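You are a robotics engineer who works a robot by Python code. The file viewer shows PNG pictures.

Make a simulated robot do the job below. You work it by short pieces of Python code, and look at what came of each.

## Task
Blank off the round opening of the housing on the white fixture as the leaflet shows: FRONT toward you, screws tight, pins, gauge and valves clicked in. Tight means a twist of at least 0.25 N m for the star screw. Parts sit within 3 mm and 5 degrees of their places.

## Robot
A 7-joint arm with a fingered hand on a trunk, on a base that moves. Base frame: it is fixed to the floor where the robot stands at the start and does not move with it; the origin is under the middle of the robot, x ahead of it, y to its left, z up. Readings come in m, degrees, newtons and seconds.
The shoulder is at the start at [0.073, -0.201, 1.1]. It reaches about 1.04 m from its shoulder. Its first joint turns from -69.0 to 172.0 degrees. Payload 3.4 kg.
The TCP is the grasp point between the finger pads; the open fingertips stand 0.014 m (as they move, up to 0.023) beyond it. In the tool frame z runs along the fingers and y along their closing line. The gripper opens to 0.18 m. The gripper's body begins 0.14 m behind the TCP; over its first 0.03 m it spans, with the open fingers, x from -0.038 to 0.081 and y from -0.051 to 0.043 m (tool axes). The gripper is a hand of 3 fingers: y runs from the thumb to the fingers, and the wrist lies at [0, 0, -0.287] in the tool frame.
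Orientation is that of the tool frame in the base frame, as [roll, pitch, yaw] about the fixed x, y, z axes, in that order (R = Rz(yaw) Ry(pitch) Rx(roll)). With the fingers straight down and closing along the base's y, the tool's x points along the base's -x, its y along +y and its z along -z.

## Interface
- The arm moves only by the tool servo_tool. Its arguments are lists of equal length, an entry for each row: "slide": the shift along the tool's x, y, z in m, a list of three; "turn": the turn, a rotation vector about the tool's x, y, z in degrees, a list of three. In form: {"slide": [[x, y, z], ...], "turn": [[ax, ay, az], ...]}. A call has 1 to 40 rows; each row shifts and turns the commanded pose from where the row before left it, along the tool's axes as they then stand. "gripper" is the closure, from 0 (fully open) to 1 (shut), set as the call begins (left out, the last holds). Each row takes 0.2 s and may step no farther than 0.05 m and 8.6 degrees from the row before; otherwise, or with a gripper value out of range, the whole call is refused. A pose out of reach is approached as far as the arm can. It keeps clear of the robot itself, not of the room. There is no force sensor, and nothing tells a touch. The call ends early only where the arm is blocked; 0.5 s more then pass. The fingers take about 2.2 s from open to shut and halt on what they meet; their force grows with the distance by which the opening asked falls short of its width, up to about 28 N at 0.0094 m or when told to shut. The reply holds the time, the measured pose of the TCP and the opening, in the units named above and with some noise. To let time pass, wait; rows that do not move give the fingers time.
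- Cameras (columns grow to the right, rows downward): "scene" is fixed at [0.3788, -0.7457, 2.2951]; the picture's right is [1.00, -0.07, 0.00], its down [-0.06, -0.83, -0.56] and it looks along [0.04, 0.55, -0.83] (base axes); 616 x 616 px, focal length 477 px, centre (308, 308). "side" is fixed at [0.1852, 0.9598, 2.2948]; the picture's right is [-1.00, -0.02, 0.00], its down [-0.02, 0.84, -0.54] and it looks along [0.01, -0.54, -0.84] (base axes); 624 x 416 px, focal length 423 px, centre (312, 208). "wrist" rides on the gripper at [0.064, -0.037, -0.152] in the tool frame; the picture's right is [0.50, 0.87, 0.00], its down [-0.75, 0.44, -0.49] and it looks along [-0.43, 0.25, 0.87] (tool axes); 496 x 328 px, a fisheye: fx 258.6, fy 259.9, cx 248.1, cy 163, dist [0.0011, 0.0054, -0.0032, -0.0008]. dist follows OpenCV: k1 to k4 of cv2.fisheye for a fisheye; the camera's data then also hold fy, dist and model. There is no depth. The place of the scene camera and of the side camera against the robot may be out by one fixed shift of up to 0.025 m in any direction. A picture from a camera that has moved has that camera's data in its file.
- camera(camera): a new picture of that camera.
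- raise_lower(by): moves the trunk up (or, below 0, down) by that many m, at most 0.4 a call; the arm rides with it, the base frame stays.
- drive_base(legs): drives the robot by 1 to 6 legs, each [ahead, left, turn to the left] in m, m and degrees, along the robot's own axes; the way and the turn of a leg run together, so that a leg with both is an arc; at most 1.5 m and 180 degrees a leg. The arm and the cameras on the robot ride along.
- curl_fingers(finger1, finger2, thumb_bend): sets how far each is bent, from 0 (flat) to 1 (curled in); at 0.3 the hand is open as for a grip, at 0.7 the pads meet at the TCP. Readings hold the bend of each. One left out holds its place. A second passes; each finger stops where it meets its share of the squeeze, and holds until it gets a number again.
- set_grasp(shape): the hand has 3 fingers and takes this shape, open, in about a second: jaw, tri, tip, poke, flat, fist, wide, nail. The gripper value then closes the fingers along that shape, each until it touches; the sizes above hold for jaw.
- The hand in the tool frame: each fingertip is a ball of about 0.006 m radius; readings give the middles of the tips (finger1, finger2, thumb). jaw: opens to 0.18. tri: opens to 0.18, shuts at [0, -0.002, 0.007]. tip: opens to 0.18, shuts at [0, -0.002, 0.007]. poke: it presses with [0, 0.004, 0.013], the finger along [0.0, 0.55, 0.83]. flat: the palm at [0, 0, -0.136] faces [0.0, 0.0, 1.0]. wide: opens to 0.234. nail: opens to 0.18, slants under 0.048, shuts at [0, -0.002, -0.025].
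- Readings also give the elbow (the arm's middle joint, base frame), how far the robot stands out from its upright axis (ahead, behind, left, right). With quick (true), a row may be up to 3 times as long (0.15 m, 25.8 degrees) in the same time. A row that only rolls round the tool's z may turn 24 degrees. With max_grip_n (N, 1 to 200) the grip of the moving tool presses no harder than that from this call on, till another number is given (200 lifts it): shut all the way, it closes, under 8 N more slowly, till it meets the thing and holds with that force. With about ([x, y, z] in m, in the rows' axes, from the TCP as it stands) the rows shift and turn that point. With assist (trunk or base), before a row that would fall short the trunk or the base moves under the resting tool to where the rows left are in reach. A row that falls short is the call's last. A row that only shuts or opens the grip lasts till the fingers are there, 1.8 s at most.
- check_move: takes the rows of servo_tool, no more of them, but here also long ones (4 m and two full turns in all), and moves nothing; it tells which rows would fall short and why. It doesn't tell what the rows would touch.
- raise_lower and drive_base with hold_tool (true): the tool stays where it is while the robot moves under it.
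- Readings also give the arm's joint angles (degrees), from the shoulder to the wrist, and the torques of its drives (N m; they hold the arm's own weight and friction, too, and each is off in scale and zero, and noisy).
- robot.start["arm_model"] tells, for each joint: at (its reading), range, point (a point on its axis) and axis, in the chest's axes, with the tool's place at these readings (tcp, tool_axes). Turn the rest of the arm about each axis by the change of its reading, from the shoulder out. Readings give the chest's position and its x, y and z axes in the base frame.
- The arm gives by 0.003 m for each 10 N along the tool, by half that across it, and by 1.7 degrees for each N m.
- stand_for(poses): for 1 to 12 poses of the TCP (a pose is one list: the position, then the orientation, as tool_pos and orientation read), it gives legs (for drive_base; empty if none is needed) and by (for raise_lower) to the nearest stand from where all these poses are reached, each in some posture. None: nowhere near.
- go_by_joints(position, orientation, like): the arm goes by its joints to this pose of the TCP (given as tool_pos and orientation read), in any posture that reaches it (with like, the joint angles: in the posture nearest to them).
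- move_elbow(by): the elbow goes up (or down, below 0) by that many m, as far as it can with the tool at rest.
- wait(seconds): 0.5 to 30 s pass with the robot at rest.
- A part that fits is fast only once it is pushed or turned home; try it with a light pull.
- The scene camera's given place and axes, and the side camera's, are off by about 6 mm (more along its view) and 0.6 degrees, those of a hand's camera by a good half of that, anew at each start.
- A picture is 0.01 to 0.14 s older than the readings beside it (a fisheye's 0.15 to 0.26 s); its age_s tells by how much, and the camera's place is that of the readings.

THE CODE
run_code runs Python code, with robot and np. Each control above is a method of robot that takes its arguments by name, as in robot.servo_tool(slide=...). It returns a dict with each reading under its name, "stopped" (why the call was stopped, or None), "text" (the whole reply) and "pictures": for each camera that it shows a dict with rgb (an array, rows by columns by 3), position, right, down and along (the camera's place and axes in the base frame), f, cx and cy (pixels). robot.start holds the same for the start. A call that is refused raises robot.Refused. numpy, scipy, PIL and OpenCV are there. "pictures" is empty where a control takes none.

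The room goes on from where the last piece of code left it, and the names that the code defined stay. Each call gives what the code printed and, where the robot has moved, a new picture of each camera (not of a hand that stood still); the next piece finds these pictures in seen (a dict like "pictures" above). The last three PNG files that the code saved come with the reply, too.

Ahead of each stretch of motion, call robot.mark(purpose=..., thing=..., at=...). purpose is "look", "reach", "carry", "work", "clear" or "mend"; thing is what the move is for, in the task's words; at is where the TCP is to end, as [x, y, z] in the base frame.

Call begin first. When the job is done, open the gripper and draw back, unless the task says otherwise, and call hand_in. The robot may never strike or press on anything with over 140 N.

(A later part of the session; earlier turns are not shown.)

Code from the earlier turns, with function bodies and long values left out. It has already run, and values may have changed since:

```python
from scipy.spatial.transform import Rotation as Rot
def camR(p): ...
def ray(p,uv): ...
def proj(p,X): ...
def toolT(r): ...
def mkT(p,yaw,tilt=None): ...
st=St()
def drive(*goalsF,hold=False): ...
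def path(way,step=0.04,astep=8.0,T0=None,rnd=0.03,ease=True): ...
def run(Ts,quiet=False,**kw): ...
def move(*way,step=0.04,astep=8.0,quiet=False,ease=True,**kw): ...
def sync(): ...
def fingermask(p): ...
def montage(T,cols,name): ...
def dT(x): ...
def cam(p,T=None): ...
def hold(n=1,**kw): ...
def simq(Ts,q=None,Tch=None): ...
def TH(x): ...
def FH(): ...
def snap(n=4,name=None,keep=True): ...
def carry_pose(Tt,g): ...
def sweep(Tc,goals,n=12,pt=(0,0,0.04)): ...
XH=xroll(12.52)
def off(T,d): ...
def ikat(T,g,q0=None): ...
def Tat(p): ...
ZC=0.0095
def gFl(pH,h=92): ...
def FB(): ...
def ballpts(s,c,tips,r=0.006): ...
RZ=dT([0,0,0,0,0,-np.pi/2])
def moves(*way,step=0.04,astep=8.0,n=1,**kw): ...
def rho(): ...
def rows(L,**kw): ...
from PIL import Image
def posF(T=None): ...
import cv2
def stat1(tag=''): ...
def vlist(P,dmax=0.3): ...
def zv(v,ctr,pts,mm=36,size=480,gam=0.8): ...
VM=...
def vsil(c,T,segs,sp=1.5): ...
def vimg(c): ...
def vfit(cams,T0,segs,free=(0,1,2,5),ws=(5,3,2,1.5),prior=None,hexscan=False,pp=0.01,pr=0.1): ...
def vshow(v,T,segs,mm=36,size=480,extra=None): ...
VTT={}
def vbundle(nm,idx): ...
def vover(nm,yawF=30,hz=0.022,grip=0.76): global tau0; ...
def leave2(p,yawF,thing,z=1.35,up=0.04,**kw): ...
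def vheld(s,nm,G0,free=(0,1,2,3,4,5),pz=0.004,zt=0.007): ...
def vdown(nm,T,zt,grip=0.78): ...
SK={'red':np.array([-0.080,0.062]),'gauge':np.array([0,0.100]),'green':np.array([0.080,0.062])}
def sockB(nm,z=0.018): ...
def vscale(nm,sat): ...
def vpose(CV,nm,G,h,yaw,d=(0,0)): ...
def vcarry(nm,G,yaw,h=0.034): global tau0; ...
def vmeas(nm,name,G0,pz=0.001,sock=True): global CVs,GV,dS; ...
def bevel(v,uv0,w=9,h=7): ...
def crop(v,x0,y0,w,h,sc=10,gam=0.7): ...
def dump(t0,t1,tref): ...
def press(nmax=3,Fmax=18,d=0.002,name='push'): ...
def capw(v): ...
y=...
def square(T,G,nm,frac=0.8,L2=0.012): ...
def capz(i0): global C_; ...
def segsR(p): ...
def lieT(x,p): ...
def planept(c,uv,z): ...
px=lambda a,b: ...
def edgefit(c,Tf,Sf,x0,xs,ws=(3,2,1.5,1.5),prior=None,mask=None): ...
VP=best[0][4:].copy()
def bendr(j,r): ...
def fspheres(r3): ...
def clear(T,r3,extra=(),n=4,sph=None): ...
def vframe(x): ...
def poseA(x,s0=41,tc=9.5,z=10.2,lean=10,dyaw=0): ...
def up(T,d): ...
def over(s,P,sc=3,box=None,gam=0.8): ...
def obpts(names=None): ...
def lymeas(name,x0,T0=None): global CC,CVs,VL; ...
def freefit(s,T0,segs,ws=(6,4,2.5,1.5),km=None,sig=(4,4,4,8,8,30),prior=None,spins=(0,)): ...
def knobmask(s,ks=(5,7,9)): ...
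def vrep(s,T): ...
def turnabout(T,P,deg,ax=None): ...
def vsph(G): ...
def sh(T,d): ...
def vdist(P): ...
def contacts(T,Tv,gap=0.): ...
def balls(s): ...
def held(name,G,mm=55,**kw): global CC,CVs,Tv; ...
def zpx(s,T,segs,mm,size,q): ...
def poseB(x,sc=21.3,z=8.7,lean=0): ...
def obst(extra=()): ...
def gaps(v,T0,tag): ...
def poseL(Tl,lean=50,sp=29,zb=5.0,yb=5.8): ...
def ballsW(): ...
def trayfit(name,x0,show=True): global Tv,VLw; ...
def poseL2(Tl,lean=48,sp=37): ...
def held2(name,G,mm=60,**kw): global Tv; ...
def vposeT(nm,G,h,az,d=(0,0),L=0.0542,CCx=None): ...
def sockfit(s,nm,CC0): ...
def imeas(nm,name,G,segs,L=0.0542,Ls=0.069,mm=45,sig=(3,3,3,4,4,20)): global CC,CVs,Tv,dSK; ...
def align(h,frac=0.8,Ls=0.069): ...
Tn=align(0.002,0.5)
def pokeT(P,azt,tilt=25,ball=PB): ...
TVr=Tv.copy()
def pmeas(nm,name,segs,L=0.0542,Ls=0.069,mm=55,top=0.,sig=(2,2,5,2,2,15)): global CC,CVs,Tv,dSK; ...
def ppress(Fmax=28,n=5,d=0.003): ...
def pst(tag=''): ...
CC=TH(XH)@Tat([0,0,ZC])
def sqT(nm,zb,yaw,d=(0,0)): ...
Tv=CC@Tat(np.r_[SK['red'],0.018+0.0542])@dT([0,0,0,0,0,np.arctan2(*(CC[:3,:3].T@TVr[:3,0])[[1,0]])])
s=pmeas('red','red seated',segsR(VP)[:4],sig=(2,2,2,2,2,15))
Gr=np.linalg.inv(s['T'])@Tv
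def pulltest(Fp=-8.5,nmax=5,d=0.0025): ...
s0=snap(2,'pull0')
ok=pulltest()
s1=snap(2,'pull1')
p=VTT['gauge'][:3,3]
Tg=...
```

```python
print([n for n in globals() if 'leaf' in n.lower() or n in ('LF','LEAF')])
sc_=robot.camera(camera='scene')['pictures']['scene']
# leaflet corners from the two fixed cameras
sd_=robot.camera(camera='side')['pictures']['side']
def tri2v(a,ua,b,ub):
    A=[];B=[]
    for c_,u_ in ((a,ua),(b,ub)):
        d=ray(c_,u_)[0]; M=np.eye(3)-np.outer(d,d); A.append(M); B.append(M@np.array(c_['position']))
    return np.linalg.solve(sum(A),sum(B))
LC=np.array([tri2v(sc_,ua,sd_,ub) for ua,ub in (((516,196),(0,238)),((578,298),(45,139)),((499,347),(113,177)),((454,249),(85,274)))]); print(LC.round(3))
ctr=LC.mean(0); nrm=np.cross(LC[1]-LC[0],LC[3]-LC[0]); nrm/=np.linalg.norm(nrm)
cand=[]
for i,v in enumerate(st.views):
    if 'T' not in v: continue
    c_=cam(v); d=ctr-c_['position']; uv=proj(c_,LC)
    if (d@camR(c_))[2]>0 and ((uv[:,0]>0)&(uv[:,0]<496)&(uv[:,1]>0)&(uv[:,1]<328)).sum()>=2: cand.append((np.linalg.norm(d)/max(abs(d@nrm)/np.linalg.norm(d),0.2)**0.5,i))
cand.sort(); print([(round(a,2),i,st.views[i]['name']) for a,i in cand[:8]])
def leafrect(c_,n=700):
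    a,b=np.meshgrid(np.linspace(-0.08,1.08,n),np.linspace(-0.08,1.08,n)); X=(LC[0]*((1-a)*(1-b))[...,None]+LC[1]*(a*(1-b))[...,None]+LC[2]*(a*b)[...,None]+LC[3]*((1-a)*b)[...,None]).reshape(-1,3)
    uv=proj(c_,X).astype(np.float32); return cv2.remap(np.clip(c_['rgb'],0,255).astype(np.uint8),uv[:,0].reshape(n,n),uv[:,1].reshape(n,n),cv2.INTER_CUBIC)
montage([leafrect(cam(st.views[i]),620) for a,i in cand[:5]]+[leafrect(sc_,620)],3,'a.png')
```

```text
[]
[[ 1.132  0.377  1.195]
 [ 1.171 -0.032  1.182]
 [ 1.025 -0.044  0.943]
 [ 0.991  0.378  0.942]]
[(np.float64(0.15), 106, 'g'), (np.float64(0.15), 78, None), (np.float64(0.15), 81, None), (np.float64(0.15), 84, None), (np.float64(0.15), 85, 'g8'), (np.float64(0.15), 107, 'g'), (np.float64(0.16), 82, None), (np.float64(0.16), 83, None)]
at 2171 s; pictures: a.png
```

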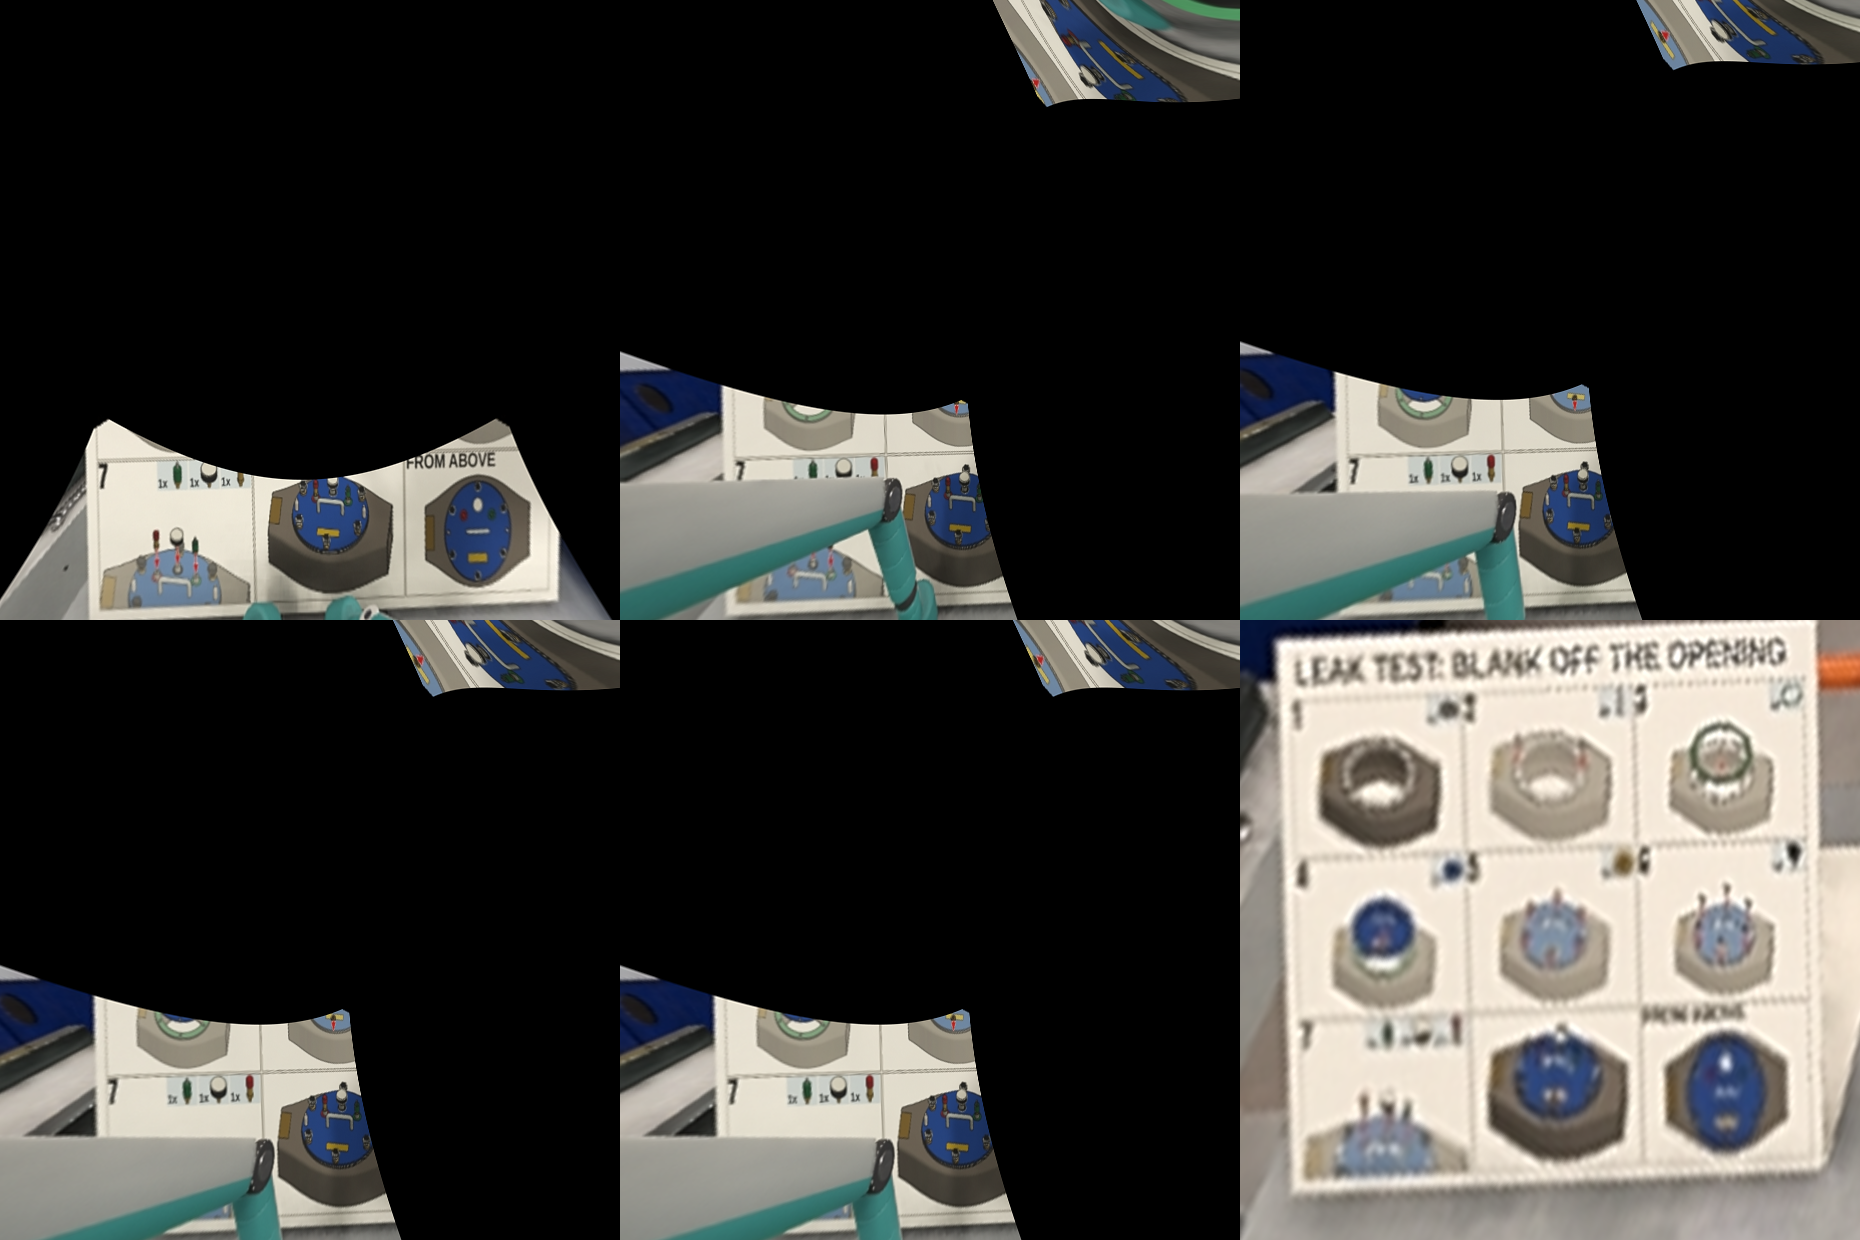

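```python
s,Tg,G=vdown('gauge',Tg,VTT['gauge'][2,3]-0.0105,grip=0.62)
if np.abs(G[:2,3]).max()>0.0015:
    T1=st.T@Tat([G[0,3]*0.8,G[1,3]*0.8,0]); run([T1],quiet=True); G=Tat([-G[0,3]*0.8,-G[1,3]*0.8,0])@G
hold(4,gripper=0.76,max_grip_n=8,quiet=True); print('shut',rho(),FB().round(1))
robot.mark(purpose='carry',thing='gauge',at=[round(float(x),3) for x in (CC@np.r_[SK['gauge'],0.05,1])[:3]])
run([off(st.T,[0,0,z]) for z in (0.003,0.008,0.014,0.021,0.026,0.026,0.026)],quiet=True); print('up',rho(),FB().round(1))
SG=VM['gauge']; SGs=SG[:3]
s=snap(3,'gauge lifted'); Tv=freefit(s,s['T']@G,SGs,sig=(3,3,6,4,4,1)); G=np.linalg.inv(s['T'])@Tv; print((G[:3,3]*1000).round(1),np.degrees(-G[:2,2]).round(1),freefit.info)
Image.fromarray(vshow(s,Tv,SGs,55,900,ballpts(s,cam(s),st.r['fingertips']))).save('a.png')
```

```text
at: in tool [-0.1  0.  -8.9] {'n': 260, 'sc': 189, 'med': 0.18} [ 0.4  0.1 -0.3]
shut [31.  29.8 30.4] [ 0.5  0.3 -3.1]
up [31.  29.8 30.4] [ 0.7  0.3 -2.7]
[ -0.9   0.9 -10.3] [ 1.8 -1.2] (381, 0.22)
at 2176 s; pictures: scene, wrist, side, a.png
```

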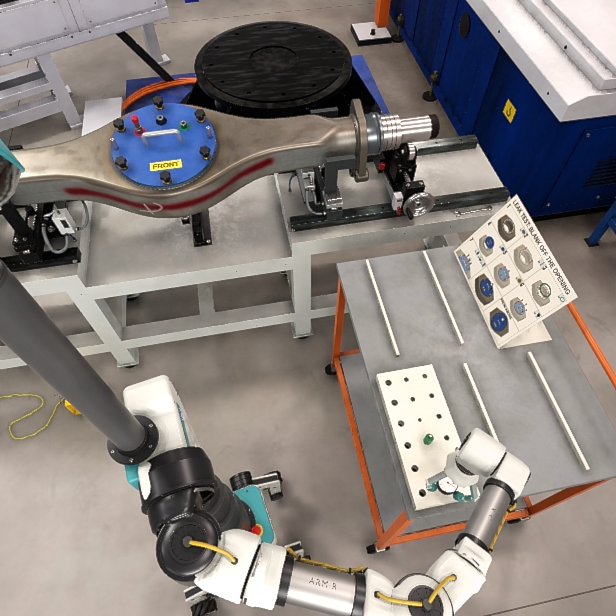

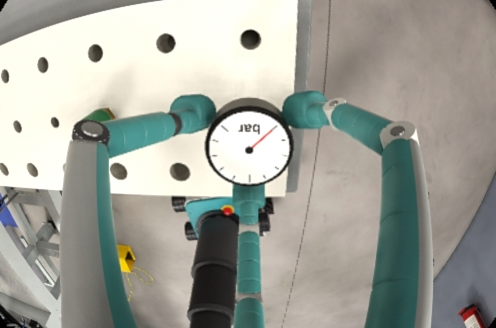

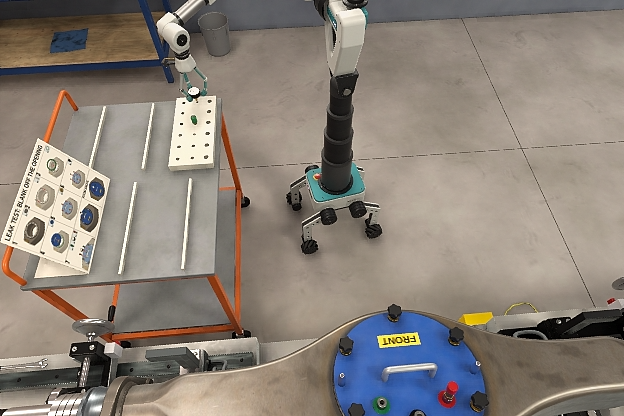

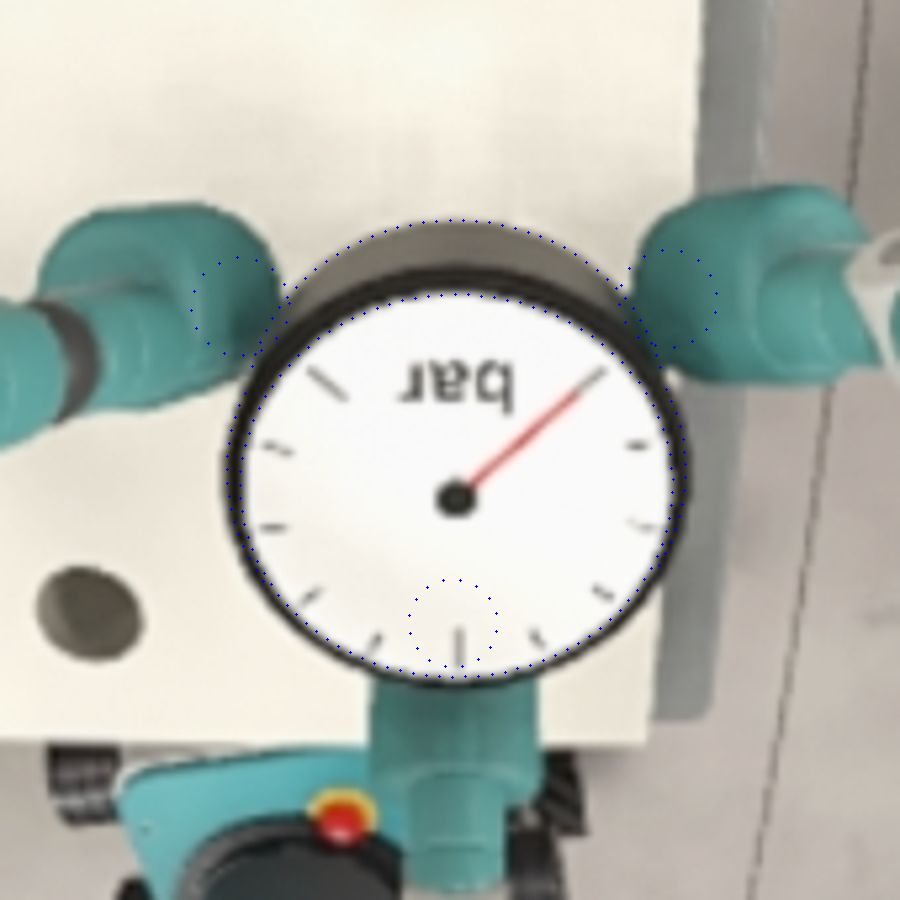

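```python
va=[v for v in st.views if v['name']=='at gauge'][-1]; Ta_=freefit(va,Tg,SGs,sig=(3,3,6,4,4,1)); GB=np.linalg.inv(Tg)@Ta_; print('bias',(GB[:3,3]*1000).round(1),np.degrees(GB[:2,2]).round(1),'upright',np.degrees(Tg[:2,2]).round(1),np.degrees(Ta_[:2,2]).round(1),'in tool',np.degrees(-(np.linalg.inv(va['T'])@Ta_)[:2,2]).round(1))
Gq=np.linalg.inv(va['T'])@Ta_; GBr=np.eye(4); GBr[:3,:3]=Rot.align_vectors([Ta_[:3,:3].T@[0,0,1]],[[0,0,1]])[0].as_matrix()   # fitted -> true axes
Gt=G@GBr; print('true tilt',np.degrees(-Gt[:2,2]).round(1))
LG=0.0367; gF=gFl(np.r_[SK['gauge'],ZC]); azG=150
Th=vposeT('gauge',Gt,0.075,azG,L=LG); Tc=carry_pose(vposeT('gauge',Gt,0.105,azG,L=LG),gF); T1=off(st.T,[0,0,0.03])
q=simq(path([T1,Tc])); sw=sweep(Tc,[gF],8,pt=(0,0,0.042)); print(q[[0,-1]].round(0),q[:,7].max(),sw[:,2].min(),sw[:,3].max(),sw[:,4].max()); ikat(vposeT('gauge',Gt,0.0,azG,L=LG),gF,q[-1,:7])
print(clear(vposeT('gauge',Gt,0.004,azG,L=LG),(40,40,40),extra=[('red',SK['red']*1000,11.7,0,72.2)]))
if q[:,7].max()<1 and sw[:,3].max()<-0.28 and sw[:,4].max()<0.52 and sw[:,2].min()>1.27:
    move(T1,Tc,step=0.04,quiet=True); drive(gF); sync(); moves(Th,step=0.025,n=4); tau0=np.array(st.r['joint torques'])
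    s,G=imeas('gauge','gauge high',G,SGs,L=LG,Ls=LG+0.015,mm=60,sig=(3,3,4,3,3,1))
```

```text
bias [-0.3  0.2 -0.6] [-1.8  0.8] upright [0. 0.] [-1.9 -0.3] in tool [ 1.9 -1.1]
true tilt [ 0.2 -0.1]
[[  87.   40. -101.   71.  -88.   77.  -19.    0.    0.   -2.    1.]
 [ 113.   29.  -92.   64.  -84.   97.  -23.    0.    0.   -1.    2.]] 0.0002188040424575679 1.3012970043909868 -0.34479173726616646 0.43561093656179284
(np.float64(-0.11602761123779982), np.float64(-0.6185296780853646), 92) [104.  30. -95.  65. -87.  88. -23.] 0.0 elbow [ 0.24 -0.25  1.48] wrist [0.   0.01 1.52]
[(30.1, 'sock gauge', 15), (31.8, 'knob3', 1), (34.9, 'hbar', 18), (35.1, 'hbar', 18)]
base F [-0.1116 -0.6194] 90.23 None
  cover [ 2.2 -0.4  0.8] turn 0.0 n [164, 13, 15] med 0.11
 tip [-2.5  0.6 60. ] foot [-2.6  0.  75. ] lean [-0.1 -2.2] (354, 0.24) | socket shift [ 0.  -1.5 -5.9] (107, 0.12) | top in tool [ -0.8   0.4 -10.3] F [0. 0. 0.] [31.  29.9 31. ] [-0.96  0.04  1.26]
at 2184 s; pictures: scene, wrist, side, a.png
```

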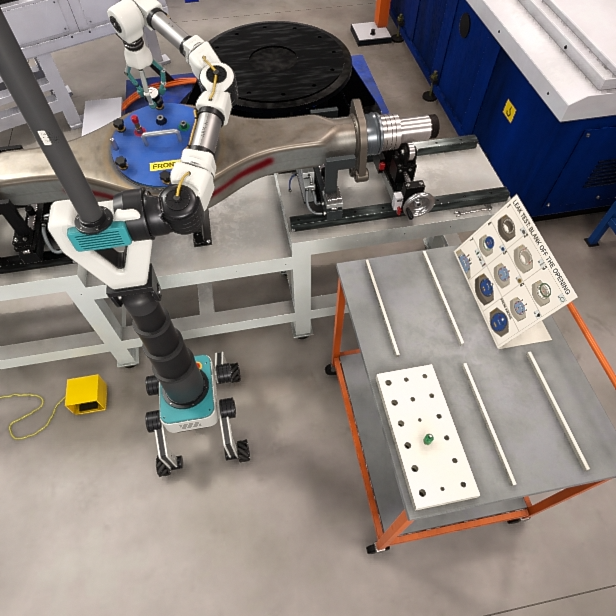

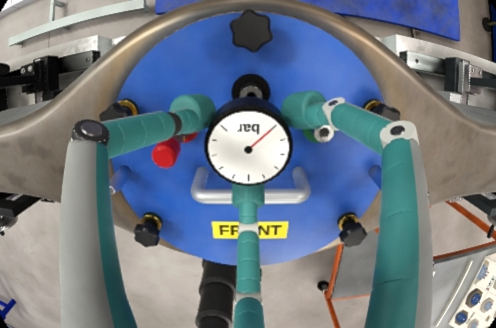

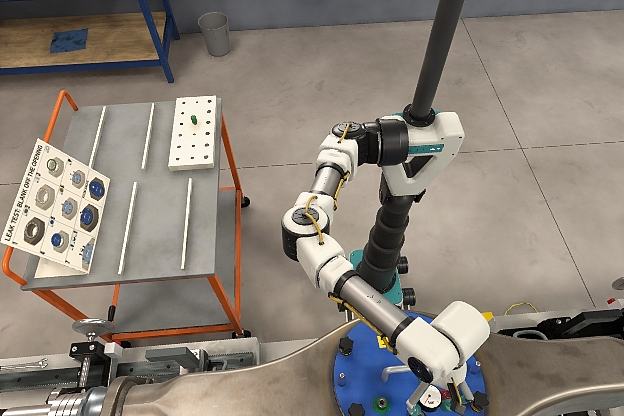

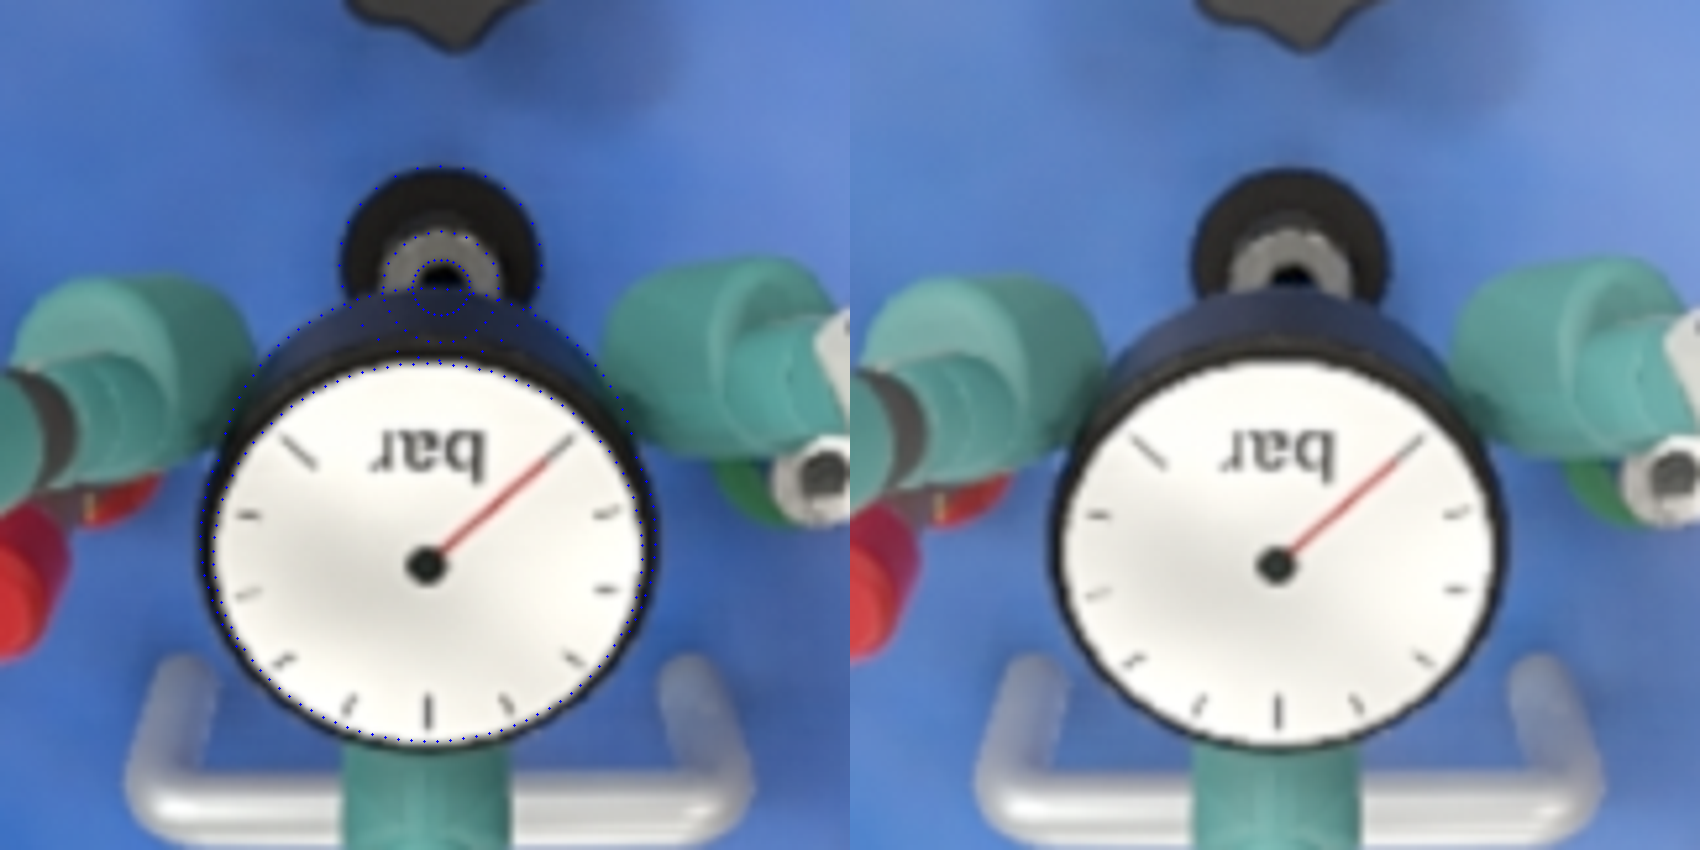

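```python
def sockfit(s,nm,CC0,zs=0.05):
    c=cam(s); fm=cv2.dilate(fingermask(c).astype(np.uint8),np.ones((3,3)))
    if sockfit.T is not None:
        cv2.fillPoly(fm,[cv2.convexHull(vsil(c,sockfit.T,sockfit.segs,1.0)[1].round().astype(np.int32))],1); fm=cv2.dilate(fm,np.ones((3,3)))
    Tf=lambda y:CC0@Tat(np.r_[SK[nm]+y[:2]/1000,0.018+y[2]/1000]); Sf=lambda y:[(0,11.3,0.01,11.3,48,0),(17.99,20.9+y[3],18,20.9+y[3],48,1)]
    y=edgefit(c,Tf,Sf,np.zeros(4),np.r_[2,2,zs,0.3],ws=(4,2.5,1.5),mask=fm); return y[:3],edgefit.info
def gtrue():
    global Tv
    Tv=Tv@np.linalg.inv(GB); Tc=np.linalg.inv(CC)@Tv; o=np.r_[SK['gauge'],0.018]; imeas.tip=(Tc@[0,0,-LG-0.015,1])[:3]-o; print('  true tip',(imeas.tip*1000).round(1),'h',round(imeas.tip[2]*1000+15,1),'lean',np.degrees(Tc[:2,2]).round(1))
gtrue(); sockfit.T=Tv; y,inf=sockfit(s,'gauge',CC); print(y.round(1),inf); dSK=y/1000; dSK0=dSK.copy()
Tn=align(0.003,0.6,LG+0.015); moves(up(Tn,0.02),Tn,step=0.02,n=3)
s,G=imeas('gauge','gauge low',G,SGs,L=LG,Ls=LG+0.015,mm=60,sig=(3,3,3,3,3,1)); gtrue()
```

```text
true tip [-2.4 -0.8 60.5] h 75.5 lean [-0.2 -0.2]
Traceback (most recent call last):
  File "code585", line 10, in <module>
    gtrue(); sockfit.T=Tv; y,inf=sockfit(s,'gauge',CC); print(y.round(1),inf); dSK=y/1000; dSK0=dSK.copy()
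                                 ~~~~~~~^^^^^^^^^^^^^^
  File "code585", line 4, in sockfit
    cv2.fillPoly(fm,[cv2.convexHull(vsil(c,sockfit.T,sockfit.segs,1.0)[1].round().astype(np.int32))],1); fm=cv2.dilate(fm,np.ones((3,3)))
                                                     ^^^^^^^^^^^^
AttributeError: 'function' object has no attribute 'segs'
at 2184 s; pictures: none, as the robot has not moved
```

```python
sockfit.segs=SGs; y,inf=sockfit(s,'gauge',CC); print(y.round(1),inf); dSK=y/1000; dSK0=dSK.copy()
Tn=align(0.003,0.6,LG+0.015); moves(up(Tn,0.02),Tn,step=0.02,n=3)
s,G=imeas('gauge','gauge low',G,SGs,L=LG,Ls=LG+0.015,mm=60,sig=(3,3,3,3,3,1)); gtrue()
```

```text
[-0.1 -0.   0. ] (107, 0.11)
  cover [0.5 0.4 0.9] turn 0.0 n [142, 0, 0] med 0.08
 tip [0.7 3.6 2.8] foot [ 0.7  3.  17.7] lean [ 0.  -2.4] (351, 0.31) | socket shift [-0.4 -0.4 -0. ] (47, 0.06) | top in tool [ -0.5   0.4 -10.7] F [-0.3 -0.1 -0.5] [31.  29.9 31. ] [0.27 0.66 0.22]
  true tip [0.8 2.2 3.3] h 18.3 lean [-0.1 -0.5]
at 2186 s; pictures: scene, wrist, side, a.png
```

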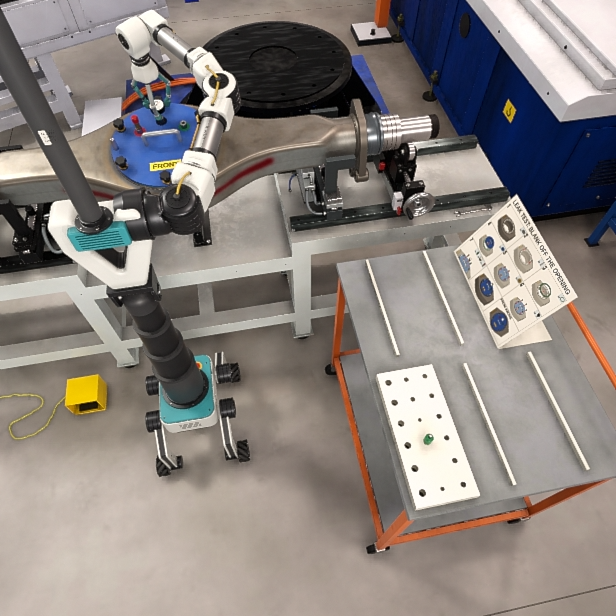

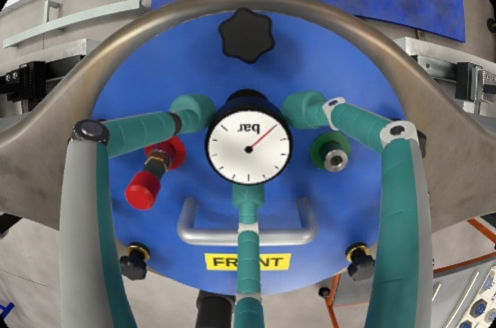

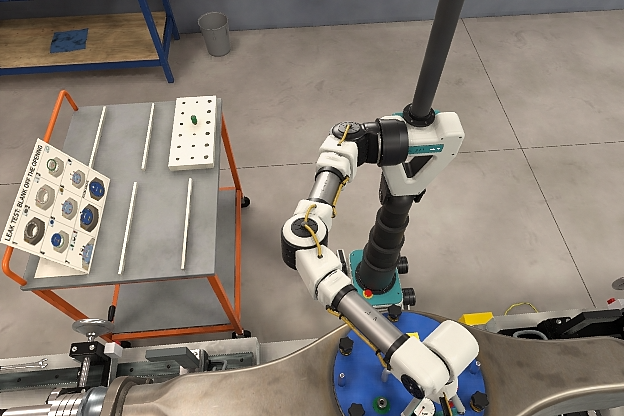

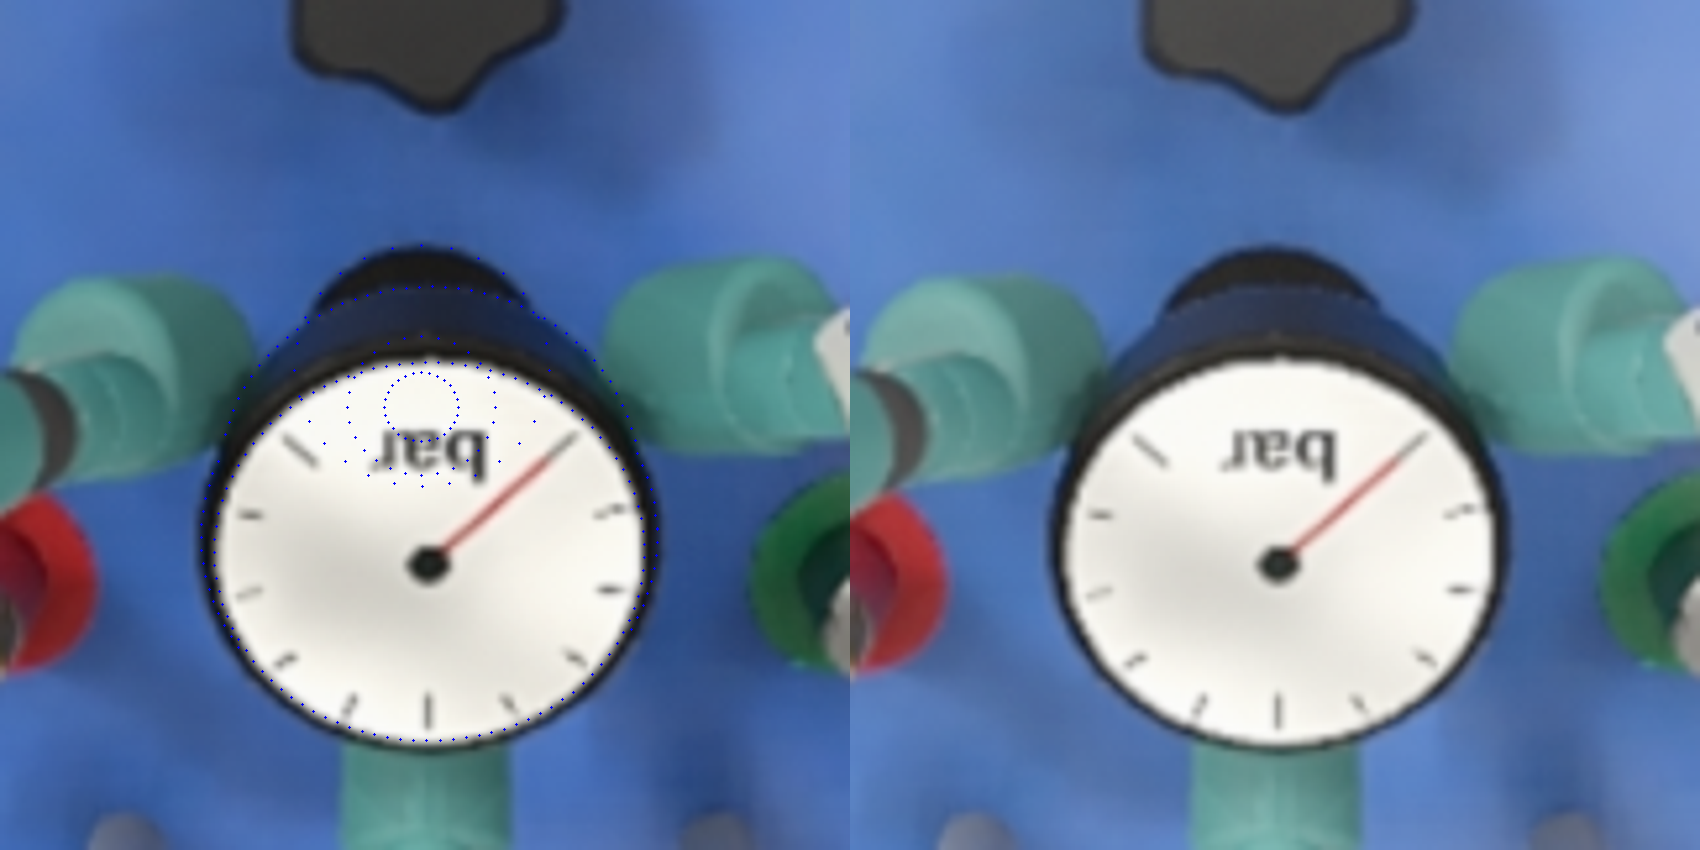

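```python
Tn=align(0.0012,0.5,LG+0.015); run([Tn,Tn,Tn],quiet=True)
s,G=imeas('gauge','gauge low',G,SGs,L=LG,Ls=LG+0.015,mm=60,sig=(3,3,3,3,3,1)); gtrue()
e=dSK[:2]-imeas.tip[:2]; print('err',(e*1000).round(1))
if np.linalg.norm(e)<0.0016:
    rows([(np.r_[e*0.8,-0.001],0),((0,0,-0.0025),0),((0,0,-0.0025),0),((0,0,0),0),((0,0,0),0)]); stat1()
    s,G=imeas('gauge','gauge in',G,SGs,L=LG,Ls=LG+0.015,mm=60,sig=(3,3,3,3,3,1)); gtrue()
```

```text
cover [0.5 0.6 0.2] turn 0.0 n [142, 0, 0] med 0.1
 tip [-0.3  1.3  1.3] foot [-0.3  0.6 16.3] lean [ 0.1 -2.5] (353, 0.32) | socket shift [-0.3 -0.3 -0. ] (54, 0.07) | top in tool [ -0.5   0.4 -10.6] F [-0.  -0.1 -0.2] [31.  29.9 31. ] [ 0.18 -0.22  0.46]
  true tip [-0.2 -0.1  1.8] h 16.8 lean [-0.1 -0.6]
err [-0.2 -0.1]
 2188.1 q7 -23.6 t7 -0.01 F [-0.6  1.1 -1. ] pos [144.9  15.5  45.6] rho [28.2 27.5 27.7] az [-3.  3.  1.] z [7.3 7.6 5.8]
  cover [1.1 0.7 1. ] turn 0.0 n [136, 0, 0] med 0.07
 tip [ -0.4   0.3 -13.6] foot [-0.3 -0.6  1.3] lean [ 0.5 -3.3] (297, 0.26) | socket shift [-0.4 -0.2 -0. ] (47, 0.06) | top in tool [-1.2  1.  -2.4] F [-0.6  1.1 -1. ] [28.2 27.5 27.7] [ 0.46 -0.19 -1.06]
  true tip [ -0.3  -1.1 -13.1] h 1.9 lean [ 0.3 -1.4]
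at 2188 s; pictures: scene, wrist, side, a.png
```

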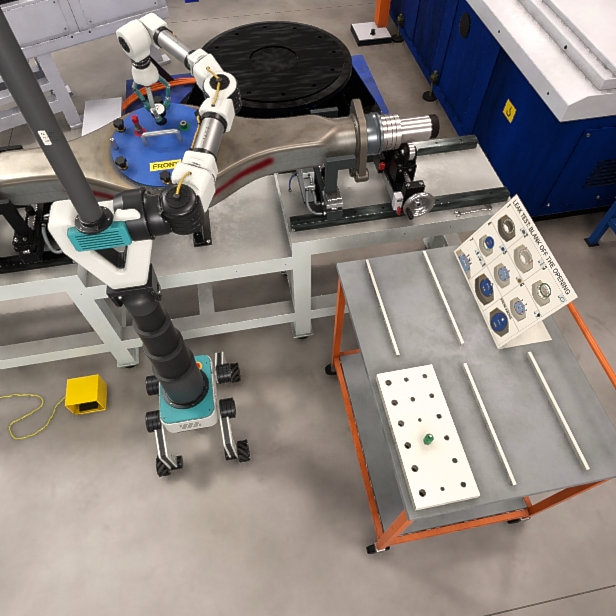

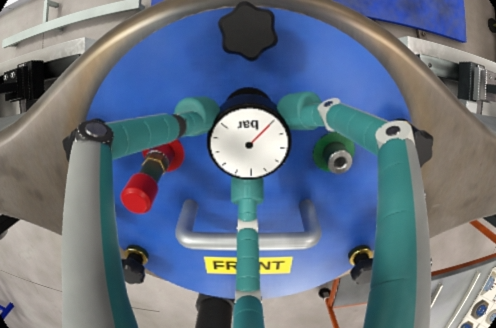

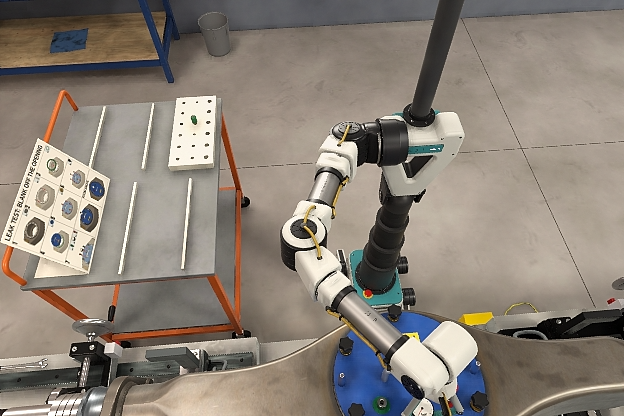

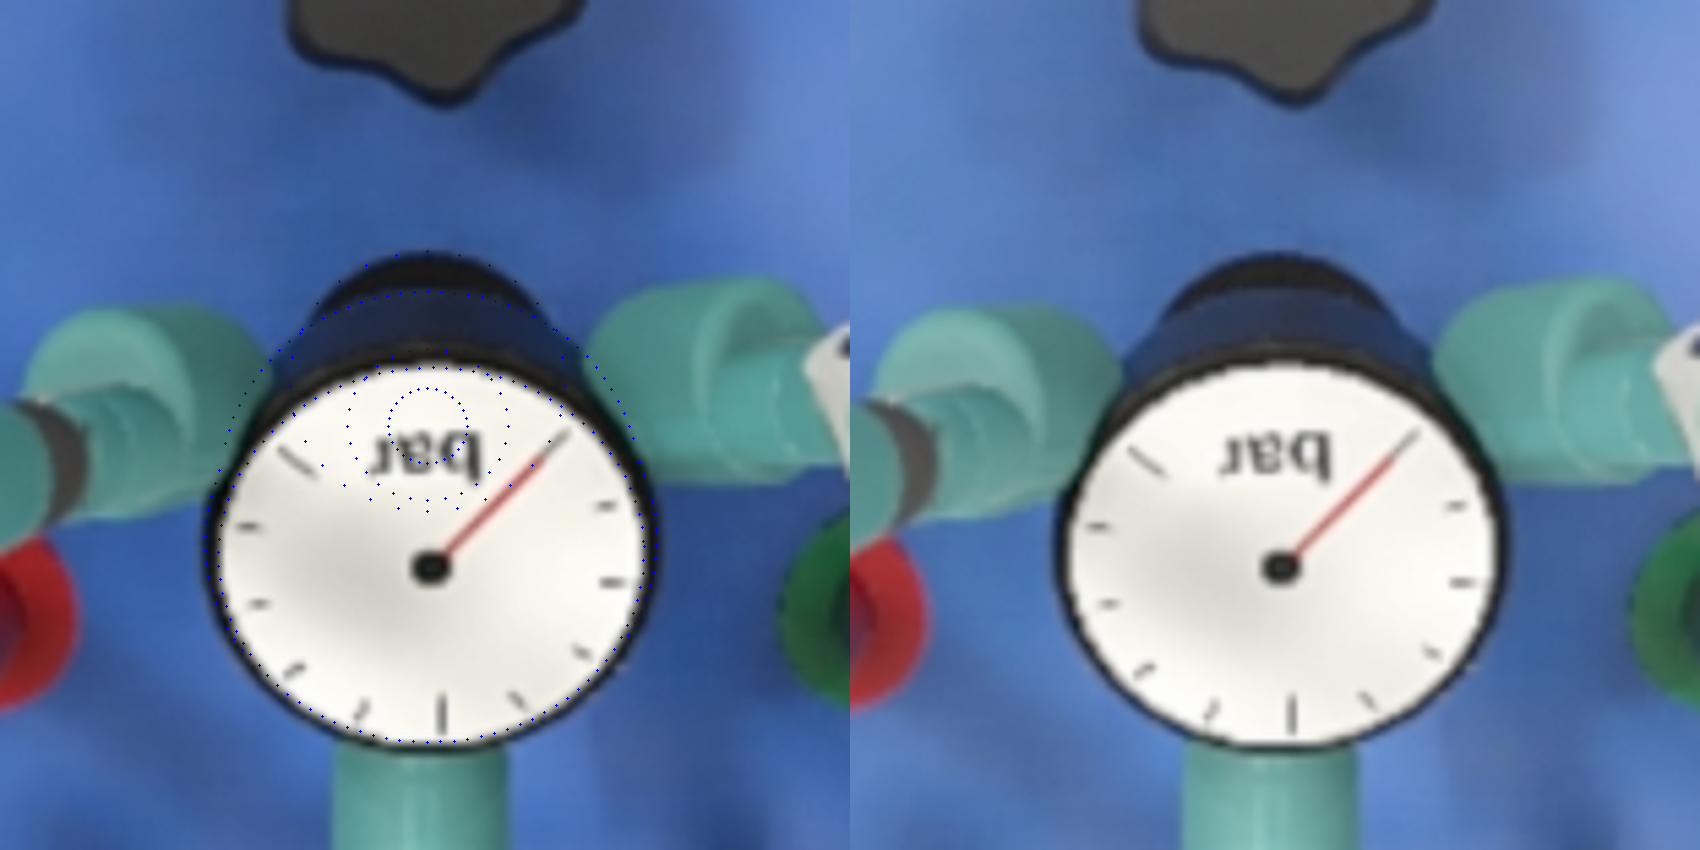

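```python
import time, inspect
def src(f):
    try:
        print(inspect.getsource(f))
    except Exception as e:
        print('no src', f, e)
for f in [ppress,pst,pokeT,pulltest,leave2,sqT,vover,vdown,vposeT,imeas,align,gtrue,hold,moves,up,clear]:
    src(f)
```

```text
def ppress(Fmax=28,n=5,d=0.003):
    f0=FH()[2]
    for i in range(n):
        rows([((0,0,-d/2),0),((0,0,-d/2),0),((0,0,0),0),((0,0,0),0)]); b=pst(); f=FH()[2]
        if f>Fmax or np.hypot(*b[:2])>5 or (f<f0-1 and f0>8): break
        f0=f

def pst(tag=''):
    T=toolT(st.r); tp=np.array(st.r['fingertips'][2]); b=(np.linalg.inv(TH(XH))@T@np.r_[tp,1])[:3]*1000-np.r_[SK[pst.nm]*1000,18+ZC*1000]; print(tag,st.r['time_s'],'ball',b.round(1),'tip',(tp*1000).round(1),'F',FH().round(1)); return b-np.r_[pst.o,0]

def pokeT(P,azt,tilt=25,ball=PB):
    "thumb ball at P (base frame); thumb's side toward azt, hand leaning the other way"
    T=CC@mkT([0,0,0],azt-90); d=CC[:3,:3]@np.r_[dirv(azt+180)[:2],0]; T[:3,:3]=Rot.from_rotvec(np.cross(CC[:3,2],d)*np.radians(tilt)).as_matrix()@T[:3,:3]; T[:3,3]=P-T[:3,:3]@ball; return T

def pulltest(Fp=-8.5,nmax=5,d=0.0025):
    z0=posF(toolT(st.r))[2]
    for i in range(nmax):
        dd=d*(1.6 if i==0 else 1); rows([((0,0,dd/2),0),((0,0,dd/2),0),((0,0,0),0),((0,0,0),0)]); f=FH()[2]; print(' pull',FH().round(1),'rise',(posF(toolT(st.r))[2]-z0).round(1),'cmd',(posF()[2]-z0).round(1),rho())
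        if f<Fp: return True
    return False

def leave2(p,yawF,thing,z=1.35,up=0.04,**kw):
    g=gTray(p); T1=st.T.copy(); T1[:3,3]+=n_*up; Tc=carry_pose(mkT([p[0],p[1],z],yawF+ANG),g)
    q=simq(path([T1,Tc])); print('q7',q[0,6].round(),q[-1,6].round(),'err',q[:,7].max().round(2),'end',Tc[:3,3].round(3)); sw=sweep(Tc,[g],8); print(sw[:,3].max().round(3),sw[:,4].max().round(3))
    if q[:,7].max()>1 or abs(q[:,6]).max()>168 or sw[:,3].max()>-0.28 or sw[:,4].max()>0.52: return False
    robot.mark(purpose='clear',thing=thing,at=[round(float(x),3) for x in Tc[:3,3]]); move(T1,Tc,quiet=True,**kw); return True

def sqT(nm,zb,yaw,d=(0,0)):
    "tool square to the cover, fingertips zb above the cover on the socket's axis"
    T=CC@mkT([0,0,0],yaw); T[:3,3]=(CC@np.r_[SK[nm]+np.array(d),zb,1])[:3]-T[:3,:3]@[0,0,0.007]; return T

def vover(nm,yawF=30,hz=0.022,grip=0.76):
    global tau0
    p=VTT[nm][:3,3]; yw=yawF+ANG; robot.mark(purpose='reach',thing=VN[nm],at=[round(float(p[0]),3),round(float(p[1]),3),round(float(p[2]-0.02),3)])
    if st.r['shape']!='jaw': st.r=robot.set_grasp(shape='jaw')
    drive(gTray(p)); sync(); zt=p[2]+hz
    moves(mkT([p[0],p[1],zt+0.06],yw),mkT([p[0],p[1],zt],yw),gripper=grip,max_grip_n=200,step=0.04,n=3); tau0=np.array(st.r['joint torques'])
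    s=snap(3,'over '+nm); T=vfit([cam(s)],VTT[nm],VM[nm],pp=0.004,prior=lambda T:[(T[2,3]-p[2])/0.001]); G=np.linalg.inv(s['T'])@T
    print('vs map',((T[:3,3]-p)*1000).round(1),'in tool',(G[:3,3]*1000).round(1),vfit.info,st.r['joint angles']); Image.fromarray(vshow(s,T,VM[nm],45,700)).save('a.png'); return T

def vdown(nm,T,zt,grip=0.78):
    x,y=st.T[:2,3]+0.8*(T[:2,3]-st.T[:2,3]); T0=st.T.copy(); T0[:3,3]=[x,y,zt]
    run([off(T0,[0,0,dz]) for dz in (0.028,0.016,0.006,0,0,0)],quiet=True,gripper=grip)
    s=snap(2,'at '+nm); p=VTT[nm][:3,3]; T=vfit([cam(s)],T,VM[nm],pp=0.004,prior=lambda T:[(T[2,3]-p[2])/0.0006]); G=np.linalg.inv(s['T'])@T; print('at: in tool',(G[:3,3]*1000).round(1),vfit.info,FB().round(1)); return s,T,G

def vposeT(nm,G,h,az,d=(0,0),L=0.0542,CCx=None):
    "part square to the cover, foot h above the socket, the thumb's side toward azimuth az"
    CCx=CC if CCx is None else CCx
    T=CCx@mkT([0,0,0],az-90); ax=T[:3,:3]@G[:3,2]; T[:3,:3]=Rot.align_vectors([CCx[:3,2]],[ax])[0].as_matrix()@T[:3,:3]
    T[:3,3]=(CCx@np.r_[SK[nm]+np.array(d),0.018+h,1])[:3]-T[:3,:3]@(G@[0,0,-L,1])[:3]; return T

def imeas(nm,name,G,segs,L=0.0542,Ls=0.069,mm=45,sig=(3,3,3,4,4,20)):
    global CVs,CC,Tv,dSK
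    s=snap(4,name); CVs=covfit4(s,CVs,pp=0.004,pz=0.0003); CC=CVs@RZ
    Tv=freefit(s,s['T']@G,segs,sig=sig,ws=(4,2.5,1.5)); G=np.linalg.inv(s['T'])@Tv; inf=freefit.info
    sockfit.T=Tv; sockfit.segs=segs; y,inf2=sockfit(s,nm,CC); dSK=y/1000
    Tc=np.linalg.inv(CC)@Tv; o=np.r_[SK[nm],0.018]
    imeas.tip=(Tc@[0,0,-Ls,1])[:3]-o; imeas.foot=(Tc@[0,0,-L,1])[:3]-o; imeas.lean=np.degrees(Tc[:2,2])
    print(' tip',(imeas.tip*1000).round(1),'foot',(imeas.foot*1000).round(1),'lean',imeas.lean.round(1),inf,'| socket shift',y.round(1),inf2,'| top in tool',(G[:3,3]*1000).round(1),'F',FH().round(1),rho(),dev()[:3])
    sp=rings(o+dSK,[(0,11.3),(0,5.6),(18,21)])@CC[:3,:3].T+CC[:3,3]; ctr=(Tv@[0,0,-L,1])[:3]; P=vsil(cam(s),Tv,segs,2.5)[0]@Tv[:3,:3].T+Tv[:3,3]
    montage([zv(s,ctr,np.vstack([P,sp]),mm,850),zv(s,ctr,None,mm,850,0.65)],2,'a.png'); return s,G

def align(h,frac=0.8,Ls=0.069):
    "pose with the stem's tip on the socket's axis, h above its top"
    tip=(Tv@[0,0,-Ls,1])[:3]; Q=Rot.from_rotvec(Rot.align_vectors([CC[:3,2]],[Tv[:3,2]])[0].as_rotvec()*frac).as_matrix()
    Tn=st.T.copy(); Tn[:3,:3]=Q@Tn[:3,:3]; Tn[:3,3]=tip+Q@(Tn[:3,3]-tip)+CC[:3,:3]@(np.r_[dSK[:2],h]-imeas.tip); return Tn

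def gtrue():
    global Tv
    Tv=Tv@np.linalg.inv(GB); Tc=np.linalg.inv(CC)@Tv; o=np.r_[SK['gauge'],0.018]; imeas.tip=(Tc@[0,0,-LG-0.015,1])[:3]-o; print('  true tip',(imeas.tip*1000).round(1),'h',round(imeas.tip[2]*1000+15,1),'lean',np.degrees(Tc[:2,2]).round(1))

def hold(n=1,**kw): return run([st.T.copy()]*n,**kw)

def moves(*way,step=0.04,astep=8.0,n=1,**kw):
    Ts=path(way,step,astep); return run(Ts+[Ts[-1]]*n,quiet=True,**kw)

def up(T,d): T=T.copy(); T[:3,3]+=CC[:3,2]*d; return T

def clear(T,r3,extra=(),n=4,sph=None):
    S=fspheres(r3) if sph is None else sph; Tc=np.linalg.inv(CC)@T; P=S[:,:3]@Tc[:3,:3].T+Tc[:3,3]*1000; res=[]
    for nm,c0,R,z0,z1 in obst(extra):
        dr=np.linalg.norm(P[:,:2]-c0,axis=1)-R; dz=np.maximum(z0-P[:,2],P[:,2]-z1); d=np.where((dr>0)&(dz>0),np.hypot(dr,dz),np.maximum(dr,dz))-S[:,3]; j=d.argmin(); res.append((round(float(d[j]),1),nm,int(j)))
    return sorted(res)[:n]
at 2188 s; pictures: none, as the robot has not moved
```

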